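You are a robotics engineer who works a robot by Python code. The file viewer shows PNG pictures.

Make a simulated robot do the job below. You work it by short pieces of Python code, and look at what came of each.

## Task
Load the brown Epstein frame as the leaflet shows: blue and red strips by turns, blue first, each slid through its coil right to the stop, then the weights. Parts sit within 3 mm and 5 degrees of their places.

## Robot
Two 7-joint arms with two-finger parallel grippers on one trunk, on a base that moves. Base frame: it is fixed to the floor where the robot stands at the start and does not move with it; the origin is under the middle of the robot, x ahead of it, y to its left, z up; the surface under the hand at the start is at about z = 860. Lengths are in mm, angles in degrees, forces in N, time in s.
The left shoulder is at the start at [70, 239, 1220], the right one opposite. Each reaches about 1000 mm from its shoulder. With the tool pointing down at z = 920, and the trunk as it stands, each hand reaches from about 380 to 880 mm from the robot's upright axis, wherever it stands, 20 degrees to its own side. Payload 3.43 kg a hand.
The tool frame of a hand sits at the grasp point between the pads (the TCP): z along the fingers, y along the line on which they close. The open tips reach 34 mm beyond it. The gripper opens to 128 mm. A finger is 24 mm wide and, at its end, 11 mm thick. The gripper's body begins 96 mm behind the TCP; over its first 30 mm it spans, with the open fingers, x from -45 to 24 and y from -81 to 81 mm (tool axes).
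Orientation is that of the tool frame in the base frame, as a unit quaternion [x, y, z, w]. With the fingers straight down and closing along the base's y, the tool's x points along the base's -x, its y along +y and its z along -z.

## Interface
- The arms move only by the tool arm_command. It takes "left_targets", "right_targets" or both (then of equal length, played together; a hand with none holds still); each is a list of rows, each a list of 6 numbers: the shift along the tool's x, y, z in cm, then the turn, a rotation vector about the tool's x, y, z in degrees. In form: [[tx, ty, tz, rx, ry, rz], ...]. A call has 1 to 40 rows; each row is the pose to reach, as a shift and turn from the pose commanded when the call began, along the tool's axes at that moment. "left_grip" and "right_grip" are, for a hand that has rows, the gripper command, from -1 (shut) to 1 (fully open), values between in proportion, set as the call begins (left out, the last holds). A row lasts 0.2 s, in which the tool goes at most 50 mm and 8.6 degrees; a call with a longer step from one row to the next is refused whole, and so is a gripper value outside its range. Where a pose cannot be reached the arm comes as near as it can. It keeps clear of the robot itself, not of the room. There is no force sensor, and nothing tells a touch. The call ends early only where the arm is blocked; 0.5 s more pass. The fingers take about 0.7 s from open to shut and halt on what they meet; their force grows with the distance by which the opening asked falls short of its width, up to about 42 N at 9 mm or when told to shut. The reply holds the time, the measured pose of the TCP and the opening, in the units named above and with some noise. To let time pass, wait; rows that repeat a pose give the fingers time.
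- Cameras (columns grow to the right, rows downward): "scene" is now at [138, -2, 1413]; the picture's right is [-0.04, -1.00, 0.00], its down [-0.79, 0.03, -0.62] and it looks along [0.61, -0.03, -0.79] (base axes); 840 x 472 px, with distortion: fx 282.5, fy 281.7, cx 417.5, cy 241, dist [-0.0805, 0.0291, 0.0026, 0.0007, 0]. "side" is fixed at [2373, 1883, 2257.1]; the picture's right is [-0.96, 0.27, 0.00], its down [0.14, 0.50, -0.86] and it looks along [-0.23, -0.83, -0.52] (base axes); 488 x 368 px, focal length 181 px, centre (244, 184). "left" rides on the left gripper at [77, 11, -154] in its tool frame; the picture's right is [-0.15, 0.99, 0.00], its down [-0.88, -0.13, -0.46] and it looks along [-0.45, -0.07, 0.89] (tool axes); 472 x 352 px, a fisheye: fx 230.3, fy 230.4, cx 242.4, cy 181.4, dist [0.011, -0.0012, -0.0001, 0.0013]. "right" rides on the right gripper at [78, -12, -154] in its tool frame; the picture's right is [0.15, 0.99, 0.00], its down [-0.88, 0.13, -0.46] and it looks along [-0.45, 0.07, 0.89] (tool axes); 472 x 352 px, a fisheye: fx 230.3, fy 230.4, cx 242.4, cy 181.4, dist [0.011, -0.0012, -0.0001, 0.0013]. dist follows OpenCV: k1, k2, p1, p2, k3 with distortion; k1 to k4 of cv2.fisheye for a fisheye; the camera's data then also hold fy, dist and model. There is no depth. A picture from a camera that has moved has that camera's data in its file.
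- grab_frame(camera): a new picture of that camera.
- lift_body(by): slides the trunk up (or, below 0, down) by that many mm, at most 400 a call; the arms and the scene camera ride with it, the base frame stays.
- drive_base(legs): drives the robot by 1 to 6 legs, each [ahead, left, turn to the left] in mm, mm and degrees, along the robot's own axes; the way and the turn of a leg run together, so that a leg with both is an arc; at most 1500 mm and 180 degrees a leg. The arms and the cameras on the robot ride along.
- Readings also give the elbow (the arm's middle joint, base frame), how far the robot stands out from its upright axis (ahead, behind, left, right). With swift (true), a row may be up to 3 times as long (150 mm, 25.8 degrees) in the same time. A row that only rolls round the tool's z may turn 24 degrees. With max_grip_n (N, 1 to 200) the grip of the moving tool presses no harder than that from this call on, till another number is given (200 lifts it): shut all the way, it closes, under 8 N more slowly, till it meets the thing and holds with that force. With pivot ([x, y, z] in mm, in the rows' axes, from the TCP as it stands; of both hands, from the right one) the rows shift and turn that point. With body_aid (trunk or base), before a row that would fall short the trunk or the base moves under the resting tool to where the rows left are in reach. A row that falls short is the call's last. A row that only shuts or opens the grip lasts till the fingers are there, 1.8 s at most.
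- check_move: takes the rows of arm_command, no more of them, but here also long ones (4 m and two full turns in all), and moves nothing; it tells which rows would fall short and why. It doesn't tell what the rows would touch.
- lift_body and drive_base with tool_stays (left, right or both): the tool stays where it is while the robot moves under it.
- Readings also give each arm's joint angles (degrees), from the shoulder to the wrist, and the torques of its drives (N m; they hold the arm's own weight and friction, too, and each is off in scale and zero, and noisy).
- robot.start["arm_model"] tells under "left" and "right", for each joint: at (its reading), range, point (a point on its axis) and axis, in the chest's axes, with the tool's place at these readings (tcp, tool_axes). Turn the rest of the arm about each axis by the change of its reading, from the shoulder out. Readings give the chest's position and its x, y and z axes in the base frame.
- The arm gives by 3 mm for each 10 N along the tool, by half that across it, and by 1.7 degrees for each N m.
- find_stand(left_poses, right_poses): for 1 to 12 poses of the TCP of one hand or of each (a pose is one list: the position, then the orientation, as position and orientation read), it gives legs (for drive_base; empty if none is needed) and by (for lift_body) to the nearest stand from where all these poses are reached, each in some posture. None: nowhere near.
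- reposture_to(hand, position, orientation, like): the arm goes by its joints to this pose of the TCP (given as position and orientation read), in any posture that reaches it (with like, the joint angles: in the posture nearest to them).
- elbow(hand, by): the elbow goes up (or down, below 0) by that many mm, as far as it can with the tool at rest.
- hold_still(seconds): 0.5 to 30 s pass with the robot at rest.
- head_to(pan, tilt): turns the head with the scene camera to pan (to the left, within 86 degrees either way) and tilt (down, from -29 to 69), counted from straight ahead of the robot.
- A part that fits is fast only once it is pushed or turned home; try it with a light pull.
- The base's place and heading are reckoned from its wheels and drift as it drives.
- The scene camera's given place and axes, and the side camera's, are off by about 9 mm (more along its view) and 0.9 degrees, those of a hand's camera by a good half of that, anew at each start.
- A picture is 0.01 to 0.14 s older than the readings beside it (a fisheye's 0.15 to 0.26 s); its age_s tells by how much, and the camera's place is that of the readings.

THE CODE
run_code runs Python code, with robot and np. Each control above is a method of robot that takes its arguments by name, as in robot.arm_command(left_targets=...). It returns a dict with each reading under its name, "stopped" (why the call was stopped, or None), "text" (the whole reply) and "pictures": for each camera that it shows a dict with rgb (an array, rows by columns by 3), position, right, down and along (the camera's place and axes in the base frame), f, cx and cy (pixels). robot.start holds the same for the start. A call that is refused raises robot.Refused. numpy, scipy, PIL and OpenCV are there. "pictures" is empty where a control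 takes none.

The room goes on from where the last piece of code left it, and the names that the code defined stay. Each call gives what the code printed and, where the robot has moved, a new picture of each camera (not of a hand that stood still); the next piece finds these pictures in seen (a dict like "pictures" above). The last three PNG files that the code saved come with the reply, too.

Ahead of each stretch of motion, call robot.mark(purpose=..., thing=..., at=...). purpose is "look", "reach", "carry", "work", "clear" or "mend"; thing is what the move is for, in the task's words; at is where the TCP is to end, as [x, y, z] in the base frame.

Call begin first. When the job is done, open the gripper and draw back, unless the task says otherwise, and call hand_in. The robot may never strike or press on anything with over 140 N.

Request:
begin()

```text
The code runs in /workdir/runs/start0.
clock: 0.0
left_position: [431.2, 422.4, 1210.1]
left_orientation: [-0.001, 1.0, -0.001, 0.0]
left_finger_gap: 128.5
left_joint angles: [-17.0, 115.9, 37.5, 117.2, -59.7, 93.8, -139.4]
left_joint torques: [16.36, 13.09, 6.69, -5.0, 0.02, 0.03, -0.01]
left_elbow: [154.5, 614.9, 1409.0]
right_position: [515.1, -88.1, 1191.9]
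right_orientation: [0.0, 1.0, -0.001, -0.002]
right_finger_gap: 127.8
right_joint angles: [98.2, 25.0, -66.4, 107.5, -73.8, 113.1, -92.7]
right_joint torques: [23.47, -3.16, 7.85, -1.26, -0.01, 0.03, 0.01]
right_elbow: [466.2, -391.5, 1289.5]
trunk travel left (down, up): [-700.0, 240.0]
robot x, y, heading: [-2.0, 0.7, 0.1]
stands out: [571.0, 299.0, 704.0, 469.0]
chest position: [4.7, 0.7, 1220.4]
chest axes: [[1.0, 0.0, -0.0034], [0.0, 1.0, -0.0012], [0.0034, 0.0012, 1.0]]
head pan, tilt: [-2.6, 51.8]
at 0 s; pictures: scene, right, left, side
```

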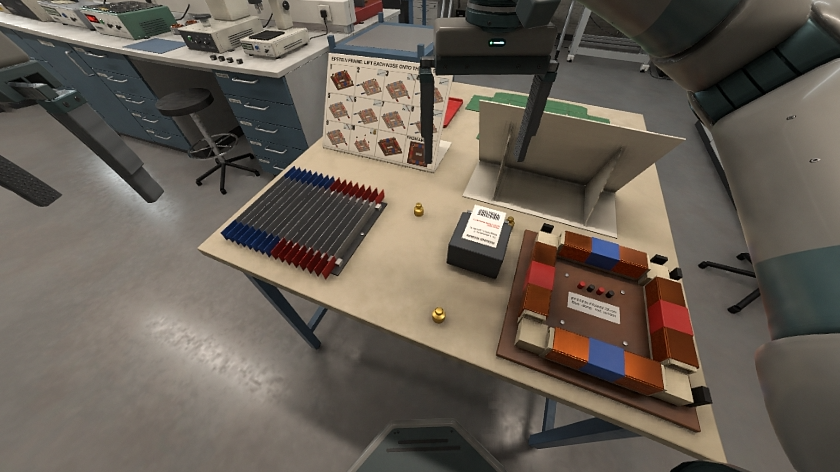

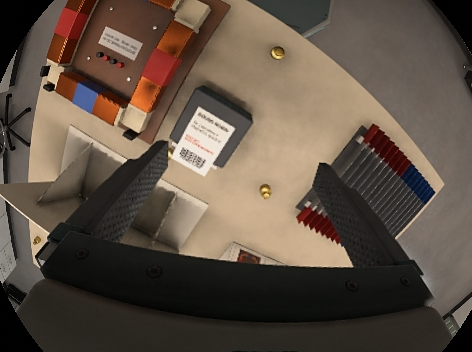

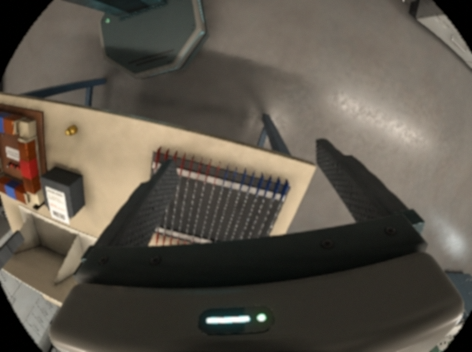

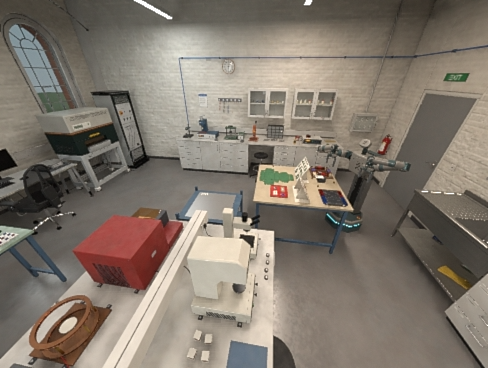

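```python
import cv2, json
from PIL import Image
print(robot.start.keys())
P=robot.start['pictures']
for k,v in P.items():
    print(k,{a:(b if a!='rgb' else b.shape) for a,b in v.items()})
print(robot.start['arm_model'])
def crop(rgb,x0,y0,x1,y1,s,name):
    im=Image.fromarray(rgb[y0:y1,x0:x1]).resize((int((x1-x0)*s),int((y1-y0)*s)),Image.BICUBIC); im.save(name)
sc=P['scene']['rgb']
crop(sc,310,40,470,180,7,'a.png')
crop(sc,480,190,730,450,4,'b.png')
crop(sc,200,150,460,340,4,'c.png')
```

```text
dict_keys(['stopped', 'text', 'clock', 'left_position', 'left_orientation', 'left_finger_gap', 'left_joint angles', 'left_joint torques', 'left_elbow', 'right_position', 'right_orientation', 'right_finger_gap', 'right_joint angles', 'right_joint torques', 'right_elbow', 'trunk travel left (down, up)', 'robot x, y, heading', 'stands out', 'chest position', 'chest axes', 'head pan, tilt', 'pictures', 'arm_model'])
scene {'position': array([ 138.,   -2., 1413.]), 'right': array([-0.0445, -0.999 ,  0.0014]), 'down': array([-0.7874,  0.0342, -0.6154]), 'along': array([ 0.6148, -0.0285, -0.7882]), 'f': 282.5, 'cx': 417.5, 'cy': 241.0, 'fy': 281.7, 'dist': array([-0.0805,  0.0291,  0.0026,  0.0007,  0.    ]), 'model': 'radial', 'age_s': 0.044, 'rgb': (472, 840, 3)}
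right {'position': array([ 436.8,  -99. , 1346.1]), 'right': array([-0.1469,  0.9891, -0.002 ]), 'down': array([0.8805, 0.1317, 0.4554]), 'along': array([ 0.4507,  0.0651, -0.8903]), 'f': 230.3, 'cx': 242.4, 'cy': 181.4, 'fy': 230.4, 'dist': array([ 0.011 , -0.0012, -0.0001,  0.0013]), 'model': 'fisheye', 'age_s': 0.201, 'rgb': (352, 472, 3)}
left {'position': array([ 355.5,  433.5, 1363.5]), 'right': array([ 1.444e-01,  9.895e-01, -1.000e-04]), 'down': array([ 0.8813, -0.1285,  0.4549]), 'along': array([ 0.4501, -0.0659, -0.8906]), 'f': 230.3, 'cx': 242.4, 'cy': 181.4, 'fy': 230.4, 'dist': array([ 0.011 , -0.0012, -0.0001,  0.0013]), 'model': 'fisheye', 'age_s': 0.24, 'rgb': (352, 472, 3)}
side {'position': array([2373. , 1883. , 2257.1]), 'right': array([-0.9634,  0.268 ,  0.    ]), 'down': array([ 0.1383,  0.4972, -0.8565]), 'along': array([-0.2295, -0.8252, -0.5161]), 'f': 181.2, 'cx': 244.0, 'cy': 184.0, 'age_s': 0.064, 'rgb': (368, 488, 3)}
{'left': {'at': [-16.97, 115.91, 37.47, 117.23, -59.71, 93.78, -139.43], 'range': [[-66.0, 170.0], [-23.0, 147.0], [-147.0, 147.0], [2.0, 144.0], [-164.0, 164.0], [-115.0, 115.0], [-172.0, 172.0]], 'point': [[65.8, 161.8, 0.8], [65.8, 237.9, 0.9], [82.0, 353.5, 54.8], [149.8, 614.4, 190.2], [248.8, 566.7, 214.3], [422.4, 418.4, 230.3], [422.8, 418.5, 175.3]], 'axis': [[0.0, -1.0, -0.0012], [0.9575, 0.0004, -0.2886], [-0.1261, -0.899, -0.4194], [0.3764, 0.3479, -0.8587], [-0.7584, 0.648, -0.0699], [0.6493, 0.7605, 0.0054], [-0.0065, -0.0015, 1.0]], 'slides': [False, False, False, False, False, False, False], 'tcp': [424.0, 418.7, -5.7], 'tool_axes': [[-1.0, -0.0014, -0.0065], [-0.0014, 1.0, 0.0015], [0.0065, 0.0015, -1.0]]}, 'right': {'at': [98.23, 25.03, -66.4, 107.48, -73.77, 113.06, -92.67], 'range': [[-66.0, 170.0], [-23.0, 147.0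], [-147.0, 147.0], [2.0, 144.0], [-164.0, 164.0], [-115.0, 115.0], [-172.0, 172.0]], 'point': [[65.8, -164.8, 0.4], [65.8, -240.9, 0.3], [181.0, -295.3, 17.3], [460.4, -395.2, 71.8], [495.9, -301.3, 122.7], [505.2, -91.1, 212.7], [505.5, -91.0, 157.7]], 'axis': [[0.0, -1.0, -0.0012], [0.1465, 0.0012, -0.9892], [0.8963, -0.4233, 0.1322], [-0.3018, -0.3639, 0.8812], [0.0406, 0.9185, 0.3932], [-0.9989, 0.0466, -0.0058], [0.0058, 0.0015, -1.0]], 'slides': [False, False, False, False, False, False, False], 'tcp': [506.5, -90.7, -23.3], 'tool_axes': [[-1.0, 0.0001, -0.0058], [0.0001, 1.0, 0.0015], [0.0058, 0.0015, -1.0]]}}
at 0 s; pictures: a.png, b.png, c.png
```

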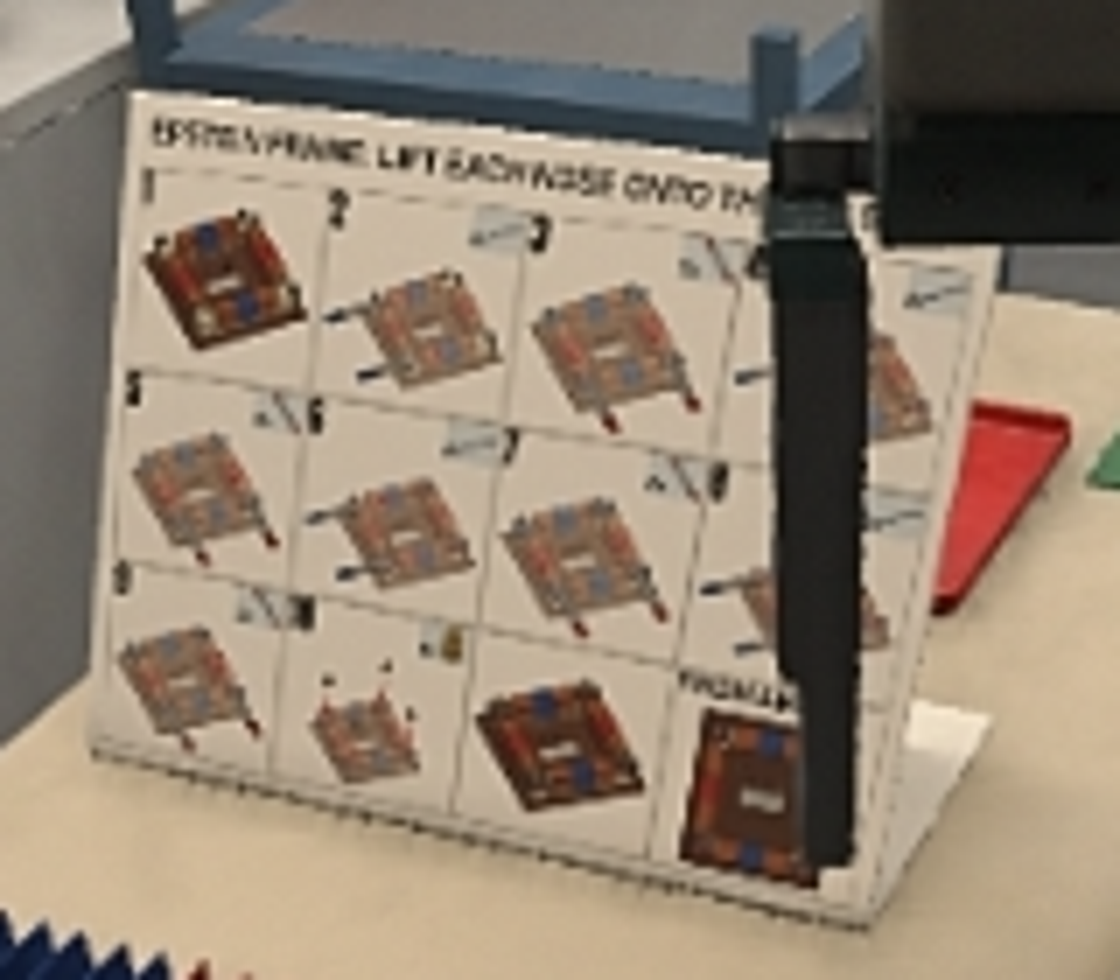

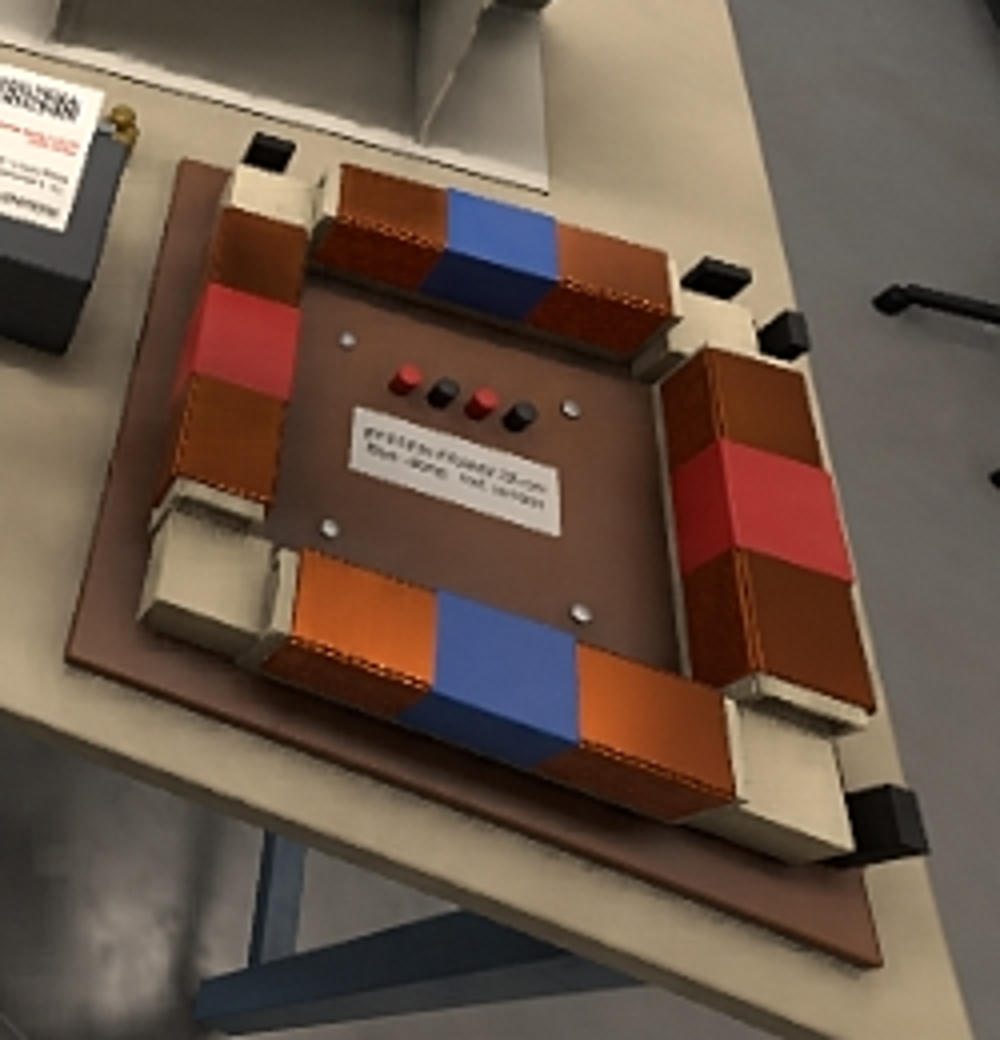

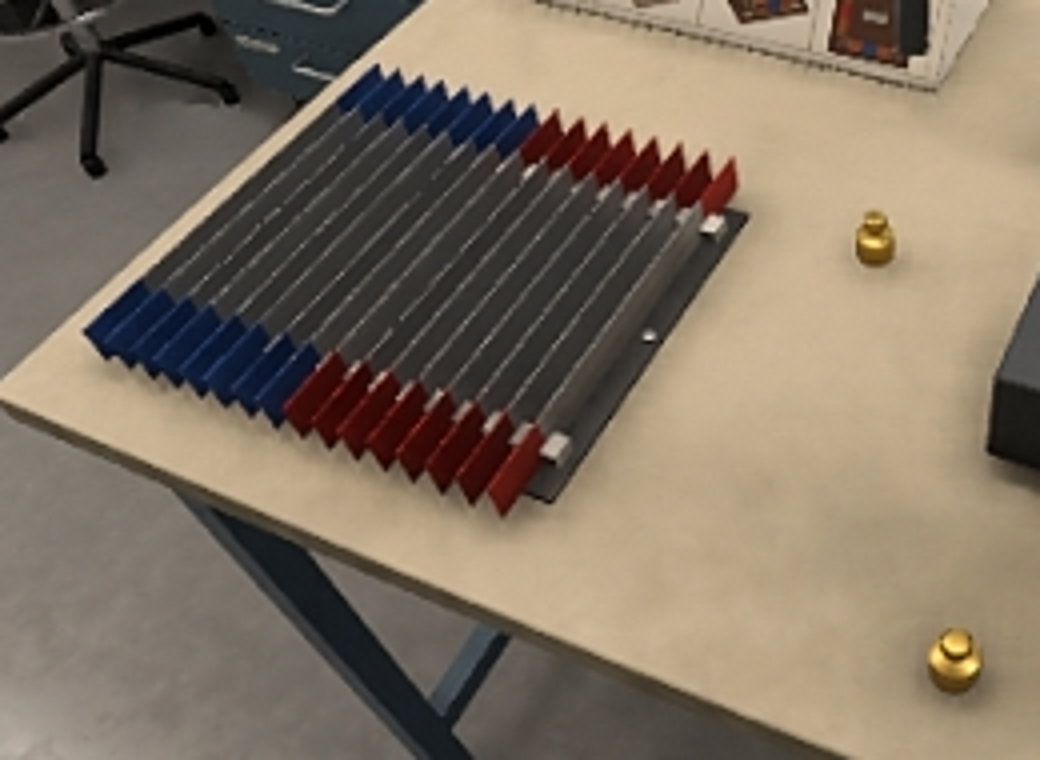

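```python
from scipy.spatial.transform import Rotation as Rot
from scipy.optimize import least_squares
import pickle, time
def camR(c): 
    R=np.array([c['right'],c['down'],c['along']],float).T
    u,s,vt=np.linalg.svd(R); return u@vt
def proj(c,X):
    X=np.asarray(X,float); sh=X.shape[:-1]
    p=(X.reshape(-1,3)-c['position'])@camR(c)
    fy=c.get('fy',c['f'])
    if c.get('model')=='fisheye':
        r=np.hypot(p[:,0],p[:,1])+1e-12; th=np.arctan2(r,p[:,2]); k=c['dist']
        td=th*(1+k[0]*th**2+k[1]*th**4+k[2]*th**6+k[3]*th**8)
        x=p[:,0]/r*td; y=p[:,1]/r*td
    else:
        x=p[:,0]/p[:,2]; y=p[:,1]/p[:,2]
        if 'dist' in c:
            k1,k2,p1,p2,k3=c['dist']; r2=x*x+y*y; m=1+k1*r2+k2*r2**2+k3*r2**3
            x,y=x*m+2*p1*x*y+p2*(r2+2*x*x), y*m+p1*(r2+2*y*y)+2*p2*x*y
        bad=p[:,2]<=0; x[bad]=1e3; y[bad]=1e3
    return np.stack([c['f']*x+c['cx'],fy*y+c['cy']],-1).reshape(sh+(2,))
def ray(c,uv):
    uv=np.asarray(uv,float); sh=uv.shape[:-1]; uv=uv.reshape(-1,2)
    fy=c.get('fy',c['f'])
    xd=(uv[:,0]-c['cx'])/c['f']; yd=(uv[:,1]-c['cy'])/fy
    if c.get('model')=='fisheye':
        td=np.hypot(xd,yd)+1e-12; th=td.copy(); k=c['dist']
        for _ in range(10): th=td/(1+k[0]*th**2+k[1]*th**4+k[2]*th**6+k[3]*th**8)
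        d=np.stack([xd/td*np.sin(th),yd/td*np.sin(th),np.cos(th)],-1)
    else:
        x,y=xd.copy(),yd.copy()
        if 'dist' in c:
            k1,k2,p1,p2,k3=c['dist']
            for _ in range(30):
                r2=x*x+y*y; m=1+k1*r2+k2*r2**2+k3*r2**3
                x,y=(xd-2*p1*x*y-p2*(r2+2*x*x))/m,(yd-p1*(r2+2*y*y)-2*p2*x*y)/m
        d=np.stack([x,y,np.ones_like(x)],-1); d/=np.linalg.norm(d,axis=1)[:,None]
    return (d@camR(c).T).reshape(sh+(3,))
def onz(c,uv,z):
    d=ray(c,uv); t=(z-c['position'][2])/d[...,2]; return c['position']+d*t[...,None]
def tri(obs):
    A=np.zeros((3,3));b=np.zeros(3)
    for c,uv in obs:
        d=ray(c,uv); M=np.eye(3)-np.outer(d,d); A+=M; b+=M@c['position']
    X=np.linalg.solve(A,b)
    return X,[np.round(proj(c,X)-np.array(uv),1) for c,uv in obs]
def ortho(c,z,x0,x1,y0,y1,s,name=None,grid=50):
    xs=np.arange(x1,x0,-1/s); ys=np.arange(y1,y0,-1/s)
    X=np.stack([np.repeat(xs[:,None],len(ys),1),np.repeat(ys[None],len(xs),0),np.full((len(xs),len(ys)),z)],-1)
    uv=proj(c,X).astype(np.float32)
    im=cv2.remap(np.ascontiguousarray(c['rgb']),uv[...,0],uv[...,1],cv2.INTER_CUBIC)
    if grid:
        for gx in np.arange(np.ceil(x0/grid)*grid,x1,grid):
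            r=int((x1-gx)*s); cv2.line(im,(0,r),(8,r),(0,255,0),1); cv2.putText(im,str(int(gx)),(10,r+4),0,0.4,(0,255,0),1)
            for gy in np.arange(np.ceil(y0/grid)*grid,y1,grid):
                cv2.circle(im,(int((y1-gy)*s),r),1,(0,255,0),-1)
        for gy in np.arange(np.ceil(y0/grid)*grid,y1,grid):
            q=int((y1-gy)*s); cv2.line(im,(q,0),(q,8),(0,255,0),1); cv2.putText(im,str(int(gy)),(q-12,20),0,0.4,(0,255,0),1)
    if name: Image.fromarray(im).save(name)
    return im
def avg(cam,n=6):
    fr=[robot.grab_frame(camera=cam) for _ in range(n)]
    ps=[f['pictures'][cam] for f in fr]
    c=dict(ps[-1]); c['rgb']=np.clip(np.mean([p['rgb'].astype(float) for p in ps],0),0,255).round().astype(np.uint8)
    for k in ('position','right','down','along'): c[k]=np.mean([p[k] for p in ps],0)
    c['rd']=[{k:v for k,v in f.items() if k!='pictures'} for f in fr]
    return c
t0=time.time()
S0=avg('scene'); R0=avg('right'); L0=avg('left')
print(time.time()-t0, S0['rd'][-1])
ortho(S0,860,150,1050,-650,600,1,'a.png')
ortho(R0,860,150,1050,-650,600,1,'b.png')
crop(R0['rgb'],0,0,472,352,3,'c.png')
```

```text
12.47275447845459 {'stopped': None, 'text': 'taken', 'taken': ''}
at 0 s; pictures: a.png, b.png, c.png
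```

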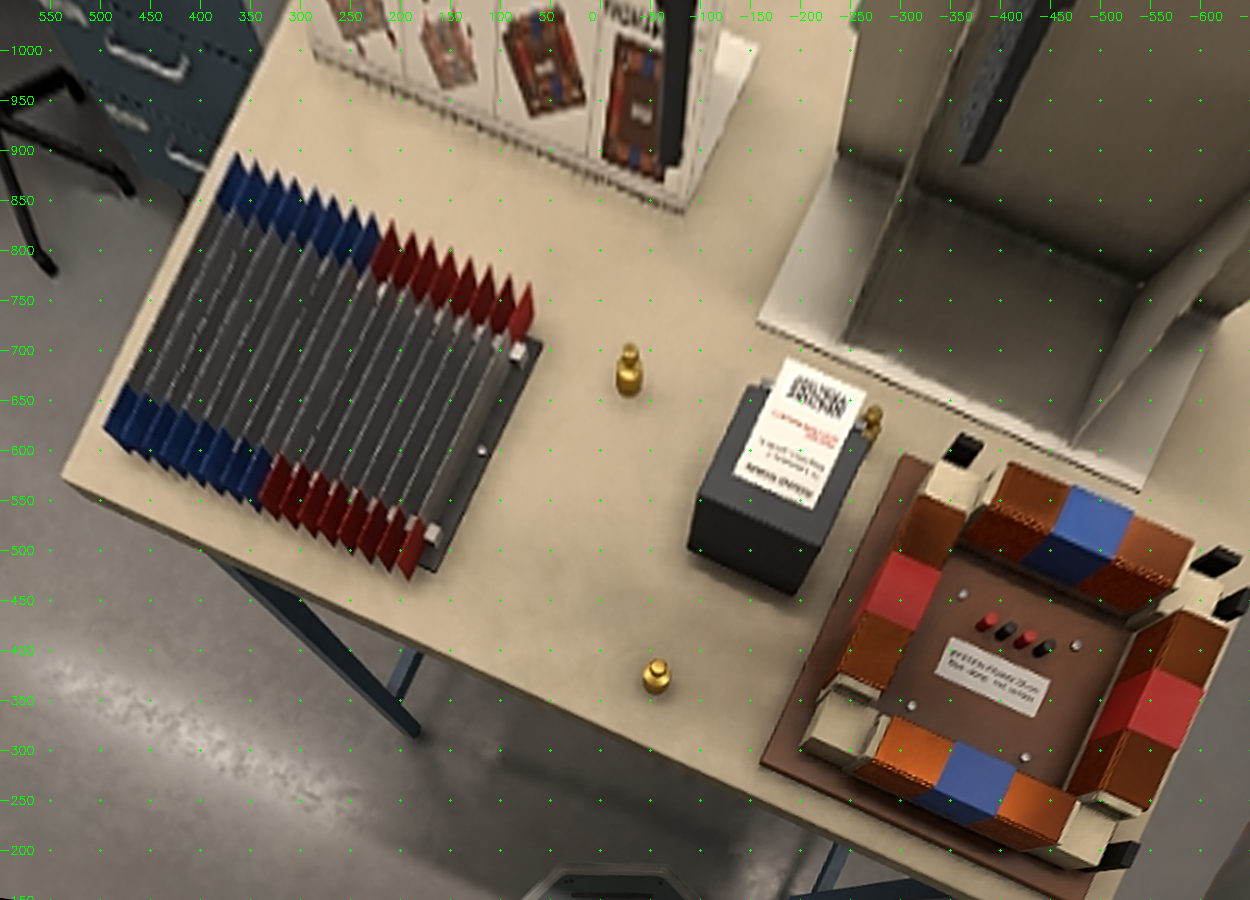

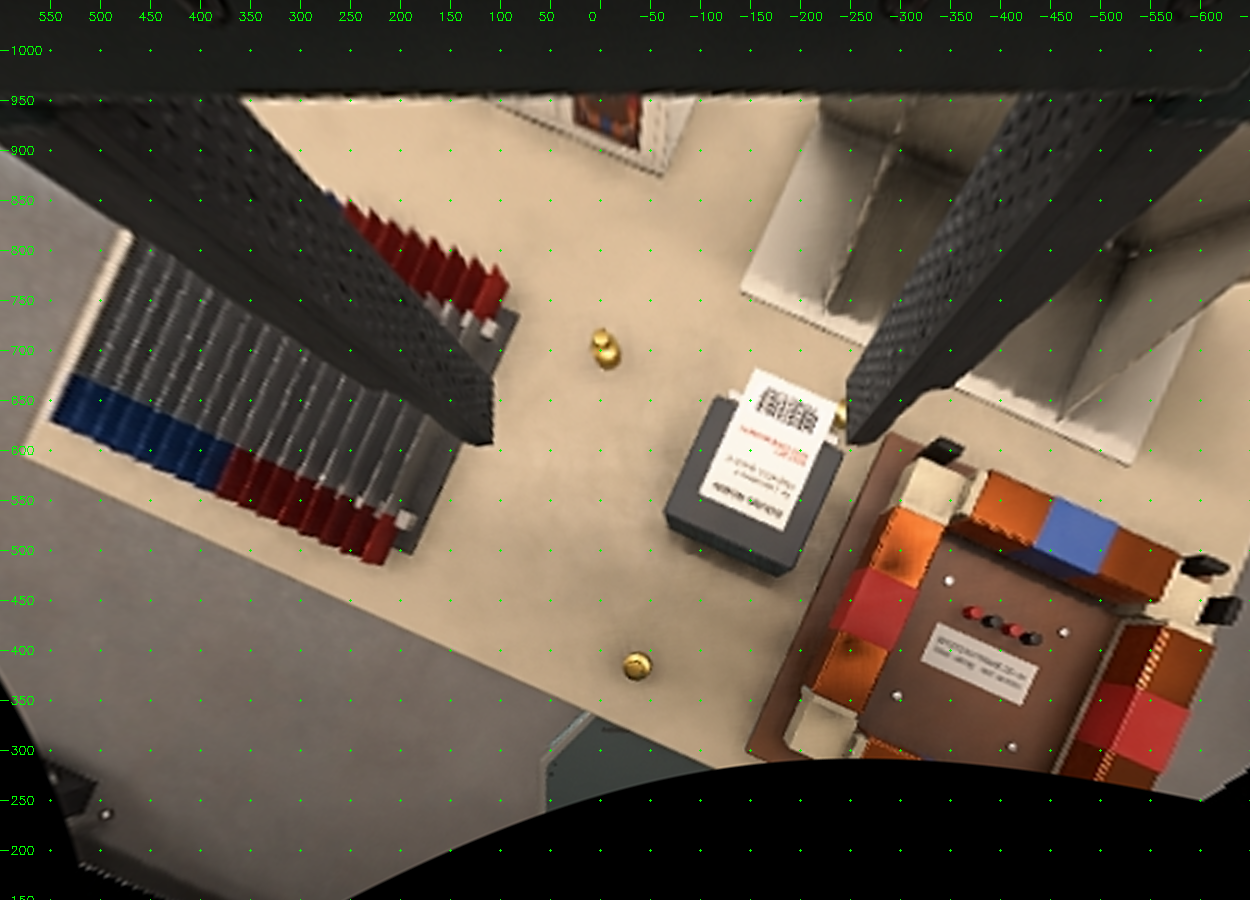

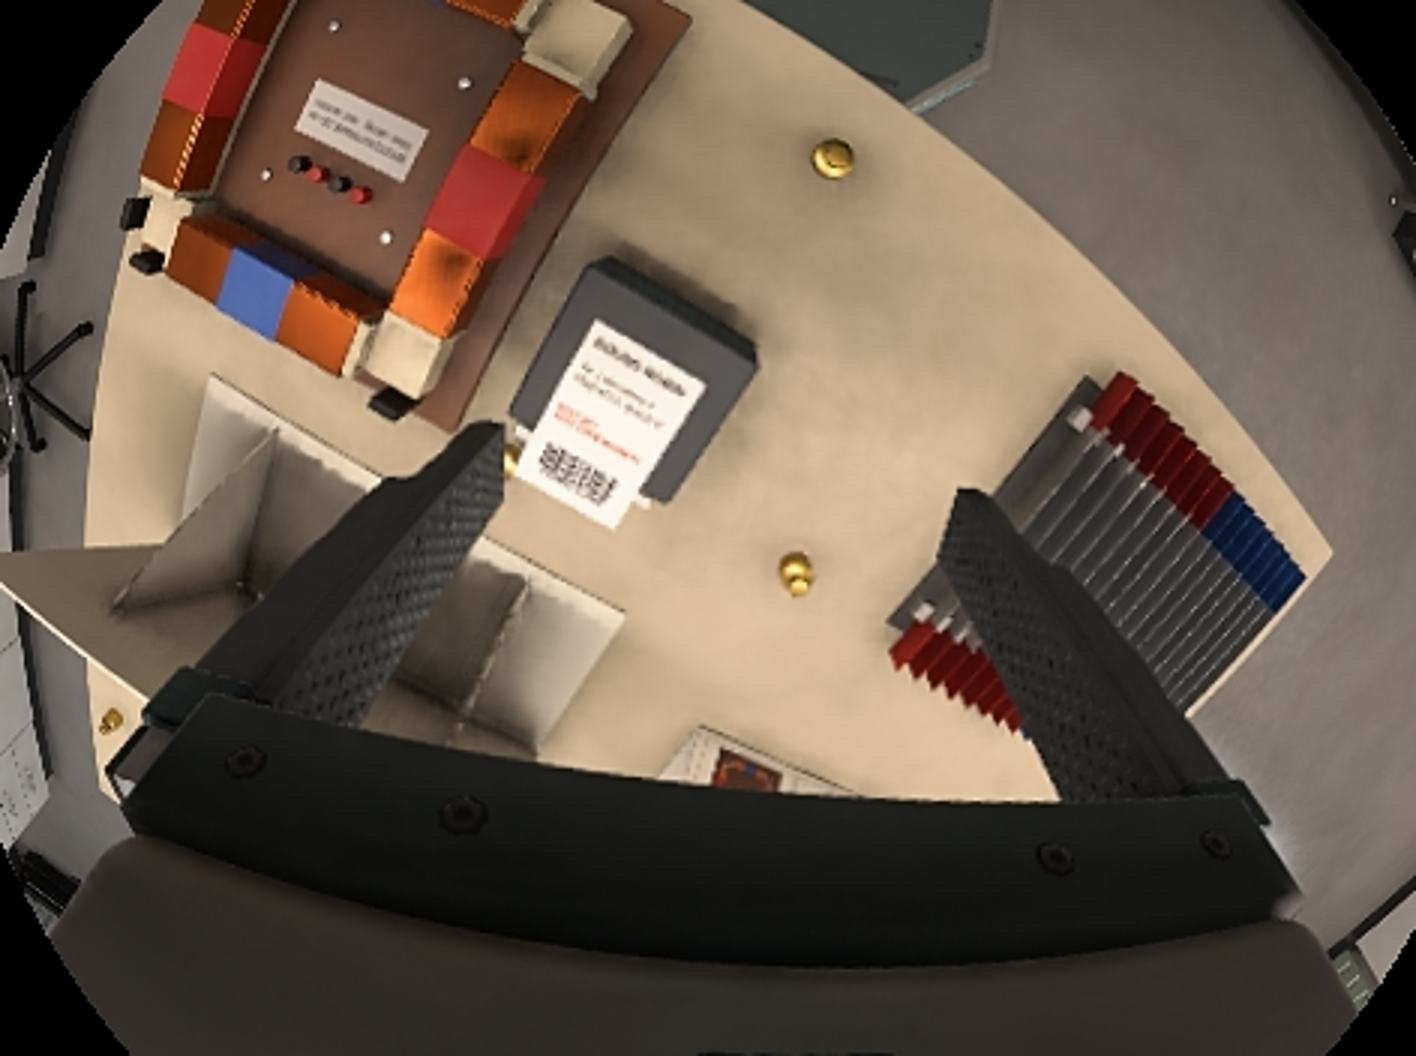

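```python
def pts_tri(name,us,ur):
    X,e=tri([(S0,us),(R0,ur)]); print(name,X.round(1),e)
pts_tri('w1',(438.5,315),(277.5,53))
pts_tri('w2',(418.7,210.5),(265.3,191))
pts_tri('plate corner near left',(497,355),(230.5,6))
pts_tri('screw',(562.3,321.8),(154.7,27.7))
pts_tri('screw',(567,275),(128.7,79.3))
pts_tri('screw',(622.5,292.3),(88.7,58.3))
pts_tri('screw',(625.3,343.3),(111.3,9))
pts_tri('table corner',(199,250),(444,184))
pts_tri('leaflet corner',(434,172.5),(234,242.3))
pts_tri('box top near left',(448,243.5),(252,120))
pts_tri('box top near right',(503,259),(197,88))
crop(R0['rgb'],160,80,260,185,9,'a.png')
im=Image.open('a.png').rotate(180+30,resample=Image.BICUBIC); im.save('a.png')
crop(L0['rgb'],0,60,340,330,4,'b.png')
D0=avg('side')
crop(D0['rgb'],240,130,420,260,7,'c.png')
```

```text
w1 [379.8 -46.5 855.7] [array([-5.3, -2. ]), array([-4.9, -3.1])]
w2 [692.  -17.7 856. ] [array([-4.7, -3.4]), array([-4.8, -4.6])]
plate corner near left [ 292.4 -155.   847.5] [array([-5.3, -1.2]), array([-4.4, -2.1])]
screw [ 350.6 -310.6  845.6] [array([-4.4, -0.1]), array([-3.6, -1.1])]
screw [ 470.8 -371.3  832.1] [array([-4. ,  0.2]), array([-3.5, -0.9])]
screw [ 417.  -491.9  831.1] [array([-3.3,  0.5]), array([-2.5, -0.3])]
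screw [ 297.8 -431.   841.3] [array([-4.2,  0.2]), array([-2.9, -0.6])]
table corner [583.7 551.  860.8] [array([-4.9, -5.5]), array([-3. , -4.5])]
leaflet corner [863.5 -73.  855.2] [array([-4.5, -4.1]), array([-4.5, -5.2])]
box top near left [518.6 -78.  918.7] [array([-4.2, -1.6]), array([-4.5, -2.9])]
box top near right [ 472.3 -189.6  915.3] [array([-5.5, -0.9]), array([-5.6, -2.6])]
at 0 s; pictures: a.png, b.png, c.png
```

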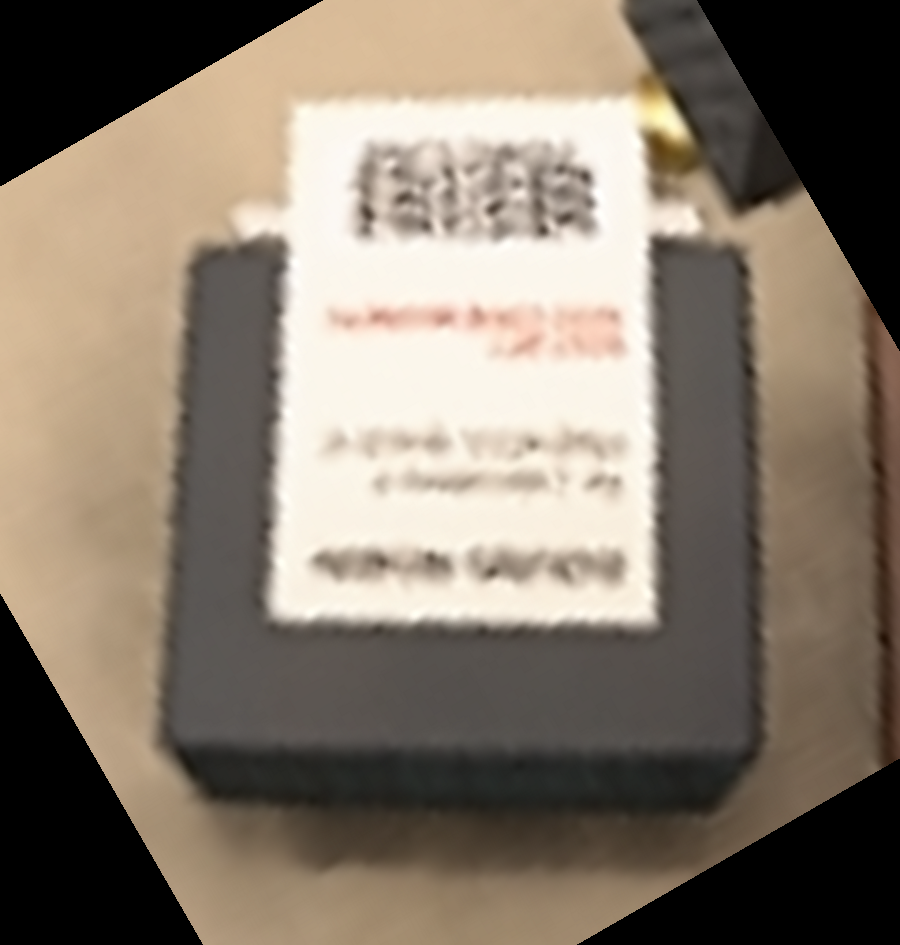

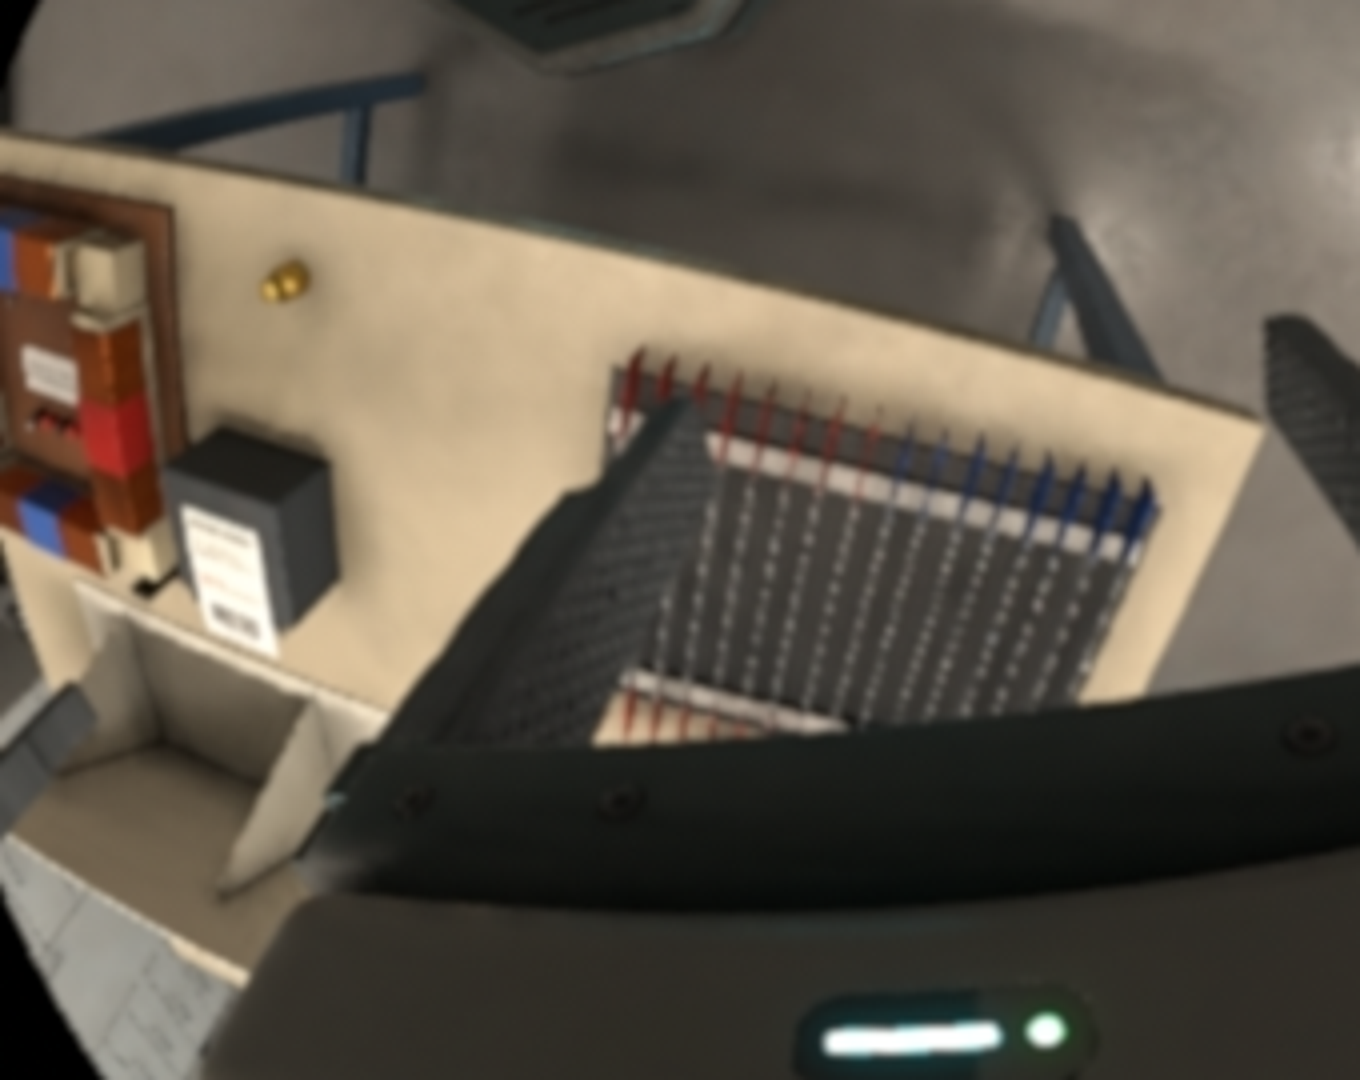

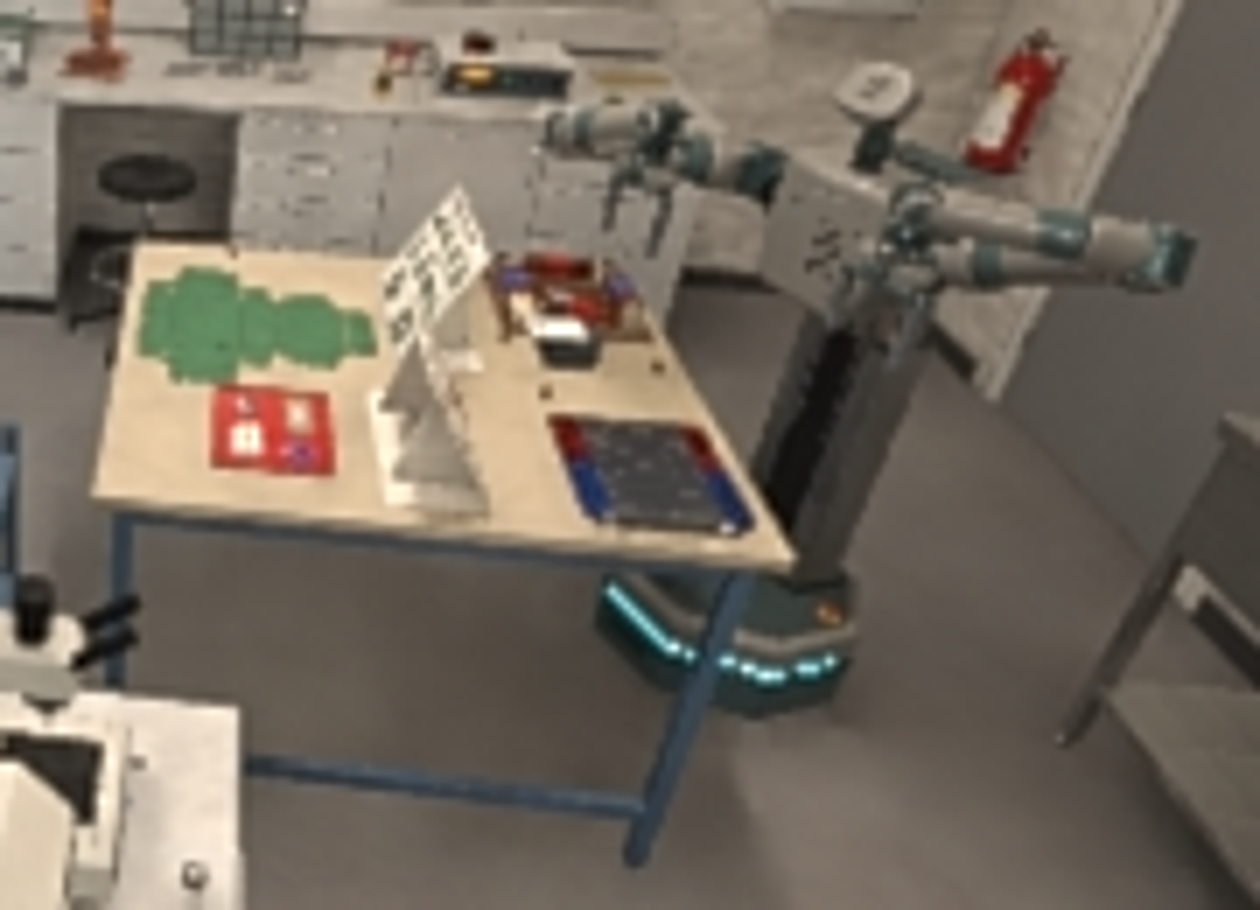

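```python
def zoom(c,x0,y0,x1,y1,s,name,step=10,pts=None,gamma=1.0,lines=None):
    rgb=c['rgb'] if isinstance(c,dict) else c
    # exact pixel-centre convention
    xs=x0+np.arange(int((x1-x0)*s))/s; ys=y0+np.arange(int((y1-y0)*s))/s
    mx,my=np.meshgrid(xs.astype(np.float32),ys.astype(np.float32))
    im=cv2.remap(np.ascontiguousarray(rgb),mx,my,cv2.INTER_CUBIC)
    if gamma!=1: im=(255*(im/255.)**gamma).astype(np.uint8)
    if step:
        for gx in range(int(np.ceil(x0/step)*step),int(x1),step):
            q=int((gx-x0)*s); cv2.line(im,(q,0),(q,6),(0,255,0),1); cv2.putText(im,str(gx),(q-10,17),0,0.35,(0,255,0),1)
        for gy in range(int(np.ceil(y0/step)*step),int(y1),step):
            r=int((gy-y0)*s); cv2.line(im,(0,r),(6,r),(0,255,0),1); cv2.putText(im,str(gy),(8,r+4),0,0.35,(0,255,0),1)
    if pts is not None:
        for p in np.reshape(pts,(-1,2)):
            cv2.circle(im,(int(round((p[0]-x0)*s)),int(round((p[1]-y0)*s))),2,(0,255,255),-1)
    if lines is not None:
        for L in lines:
            q=np.round((np.array(L)-[x0,y0])*s*16).astype(np.int32)
            if np.abs(q).max()<1e6: cv2.polylines(im,[q],False,(0,255,255),1,cv2.LINE_AA,4)
    if name: Image.fromarray(im).save(name)
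    return im
zoom(S0,490,290,590,380,10,'a.png')
zoom(S0,630,340,730,440,10,'b.png')
zoom(S0,500,205,700,300,6,'c.png')
for nm,uv in dict(sinkleg=(392,235.5),tableleg=(330.7,253),base=(348,232)).items(): print(nm,onz(D0,uv,0).round())
print(onz(D0,(414,190),880))
print('w4',onz(R0,(37,240),865))
```

```text
sinkleg [-531.  501.    0.]
tableleg [664. 523.   0.]
base [107. 244.   0.]
[-482.07613519  473.39504469  880.        ]
w4 [1069.66570294 -852.83458859  865.        ]
at 0 s; pictures: a.png, b.png, c.png
```

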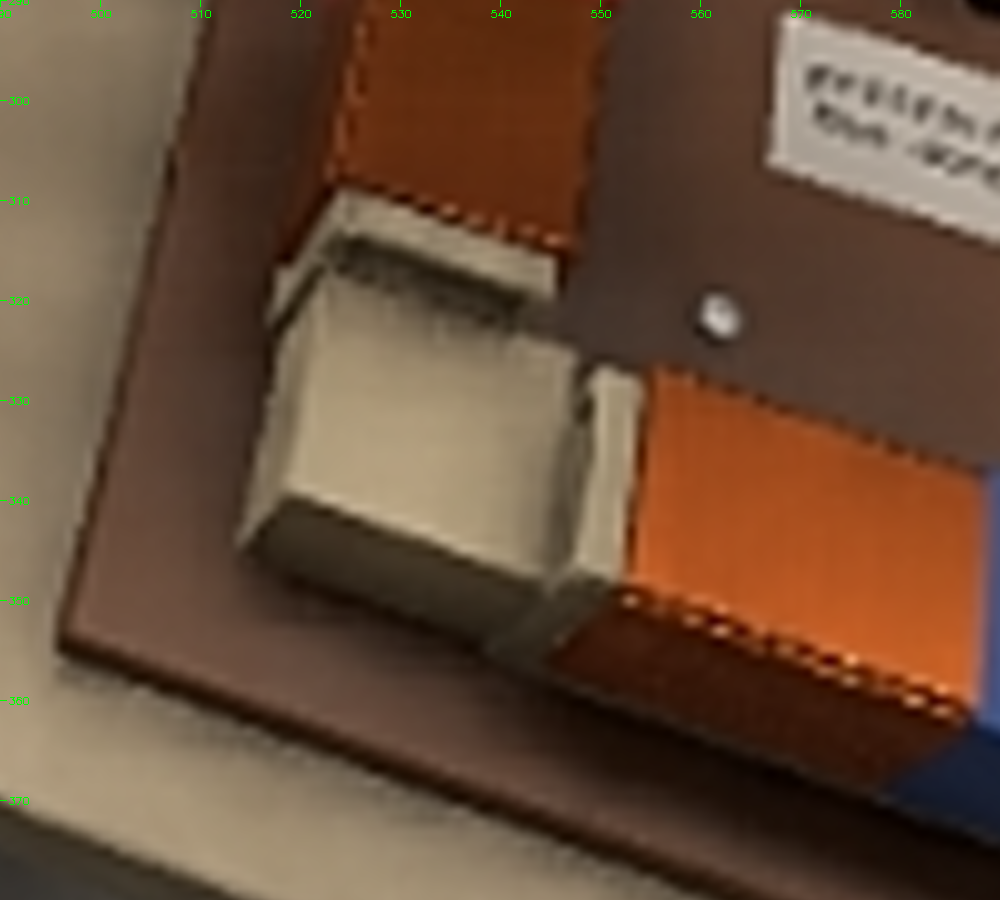

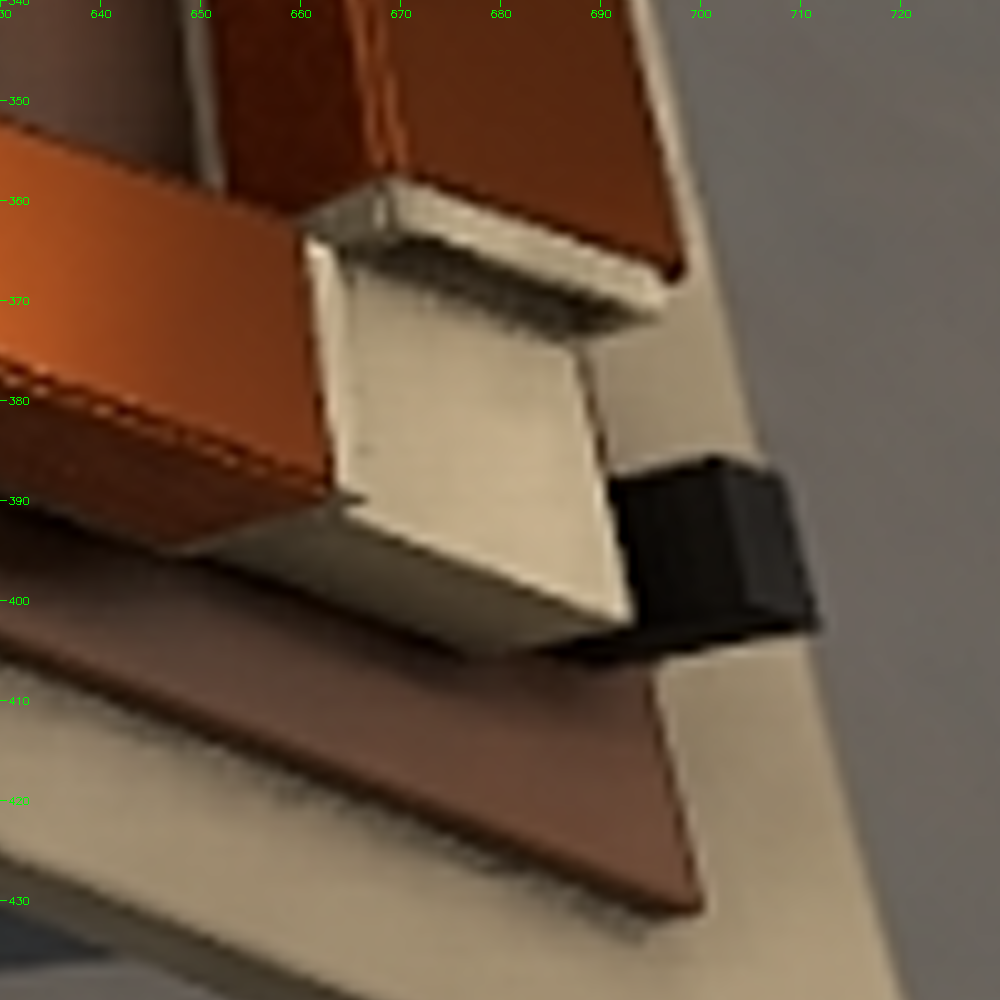

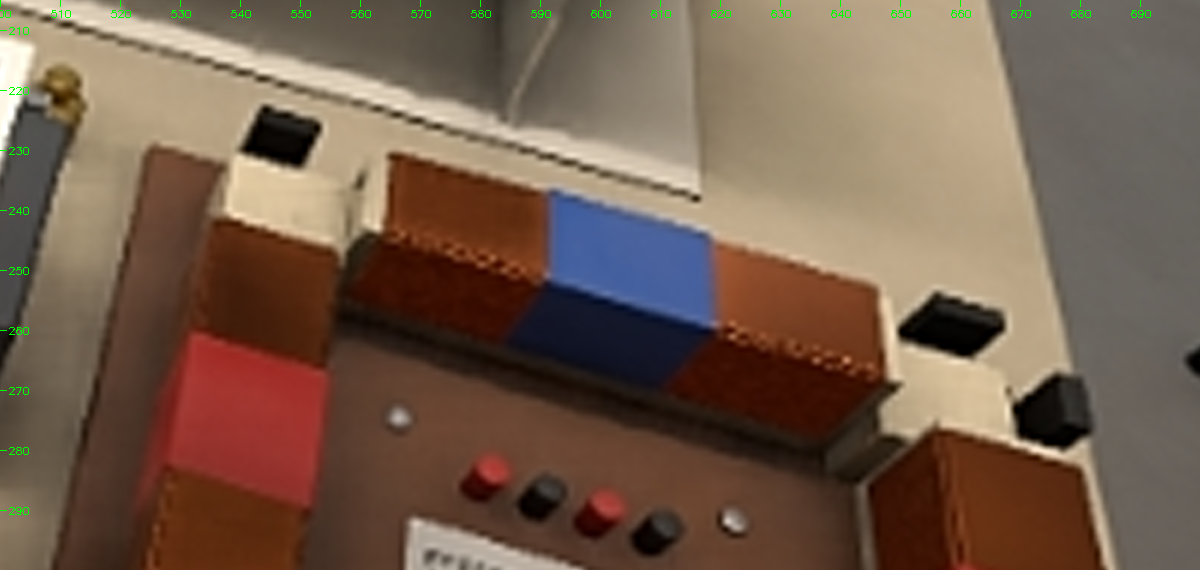

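```python
zoom(R0,130,0,250,90,10,'a.png')
zoom(R0,30,0,170,150,7,'b.png')
zoom(R0,280,110,460,260,6,'c.png')
```

```text
at 0 s; pictures: a.png, b.png, c.png
```

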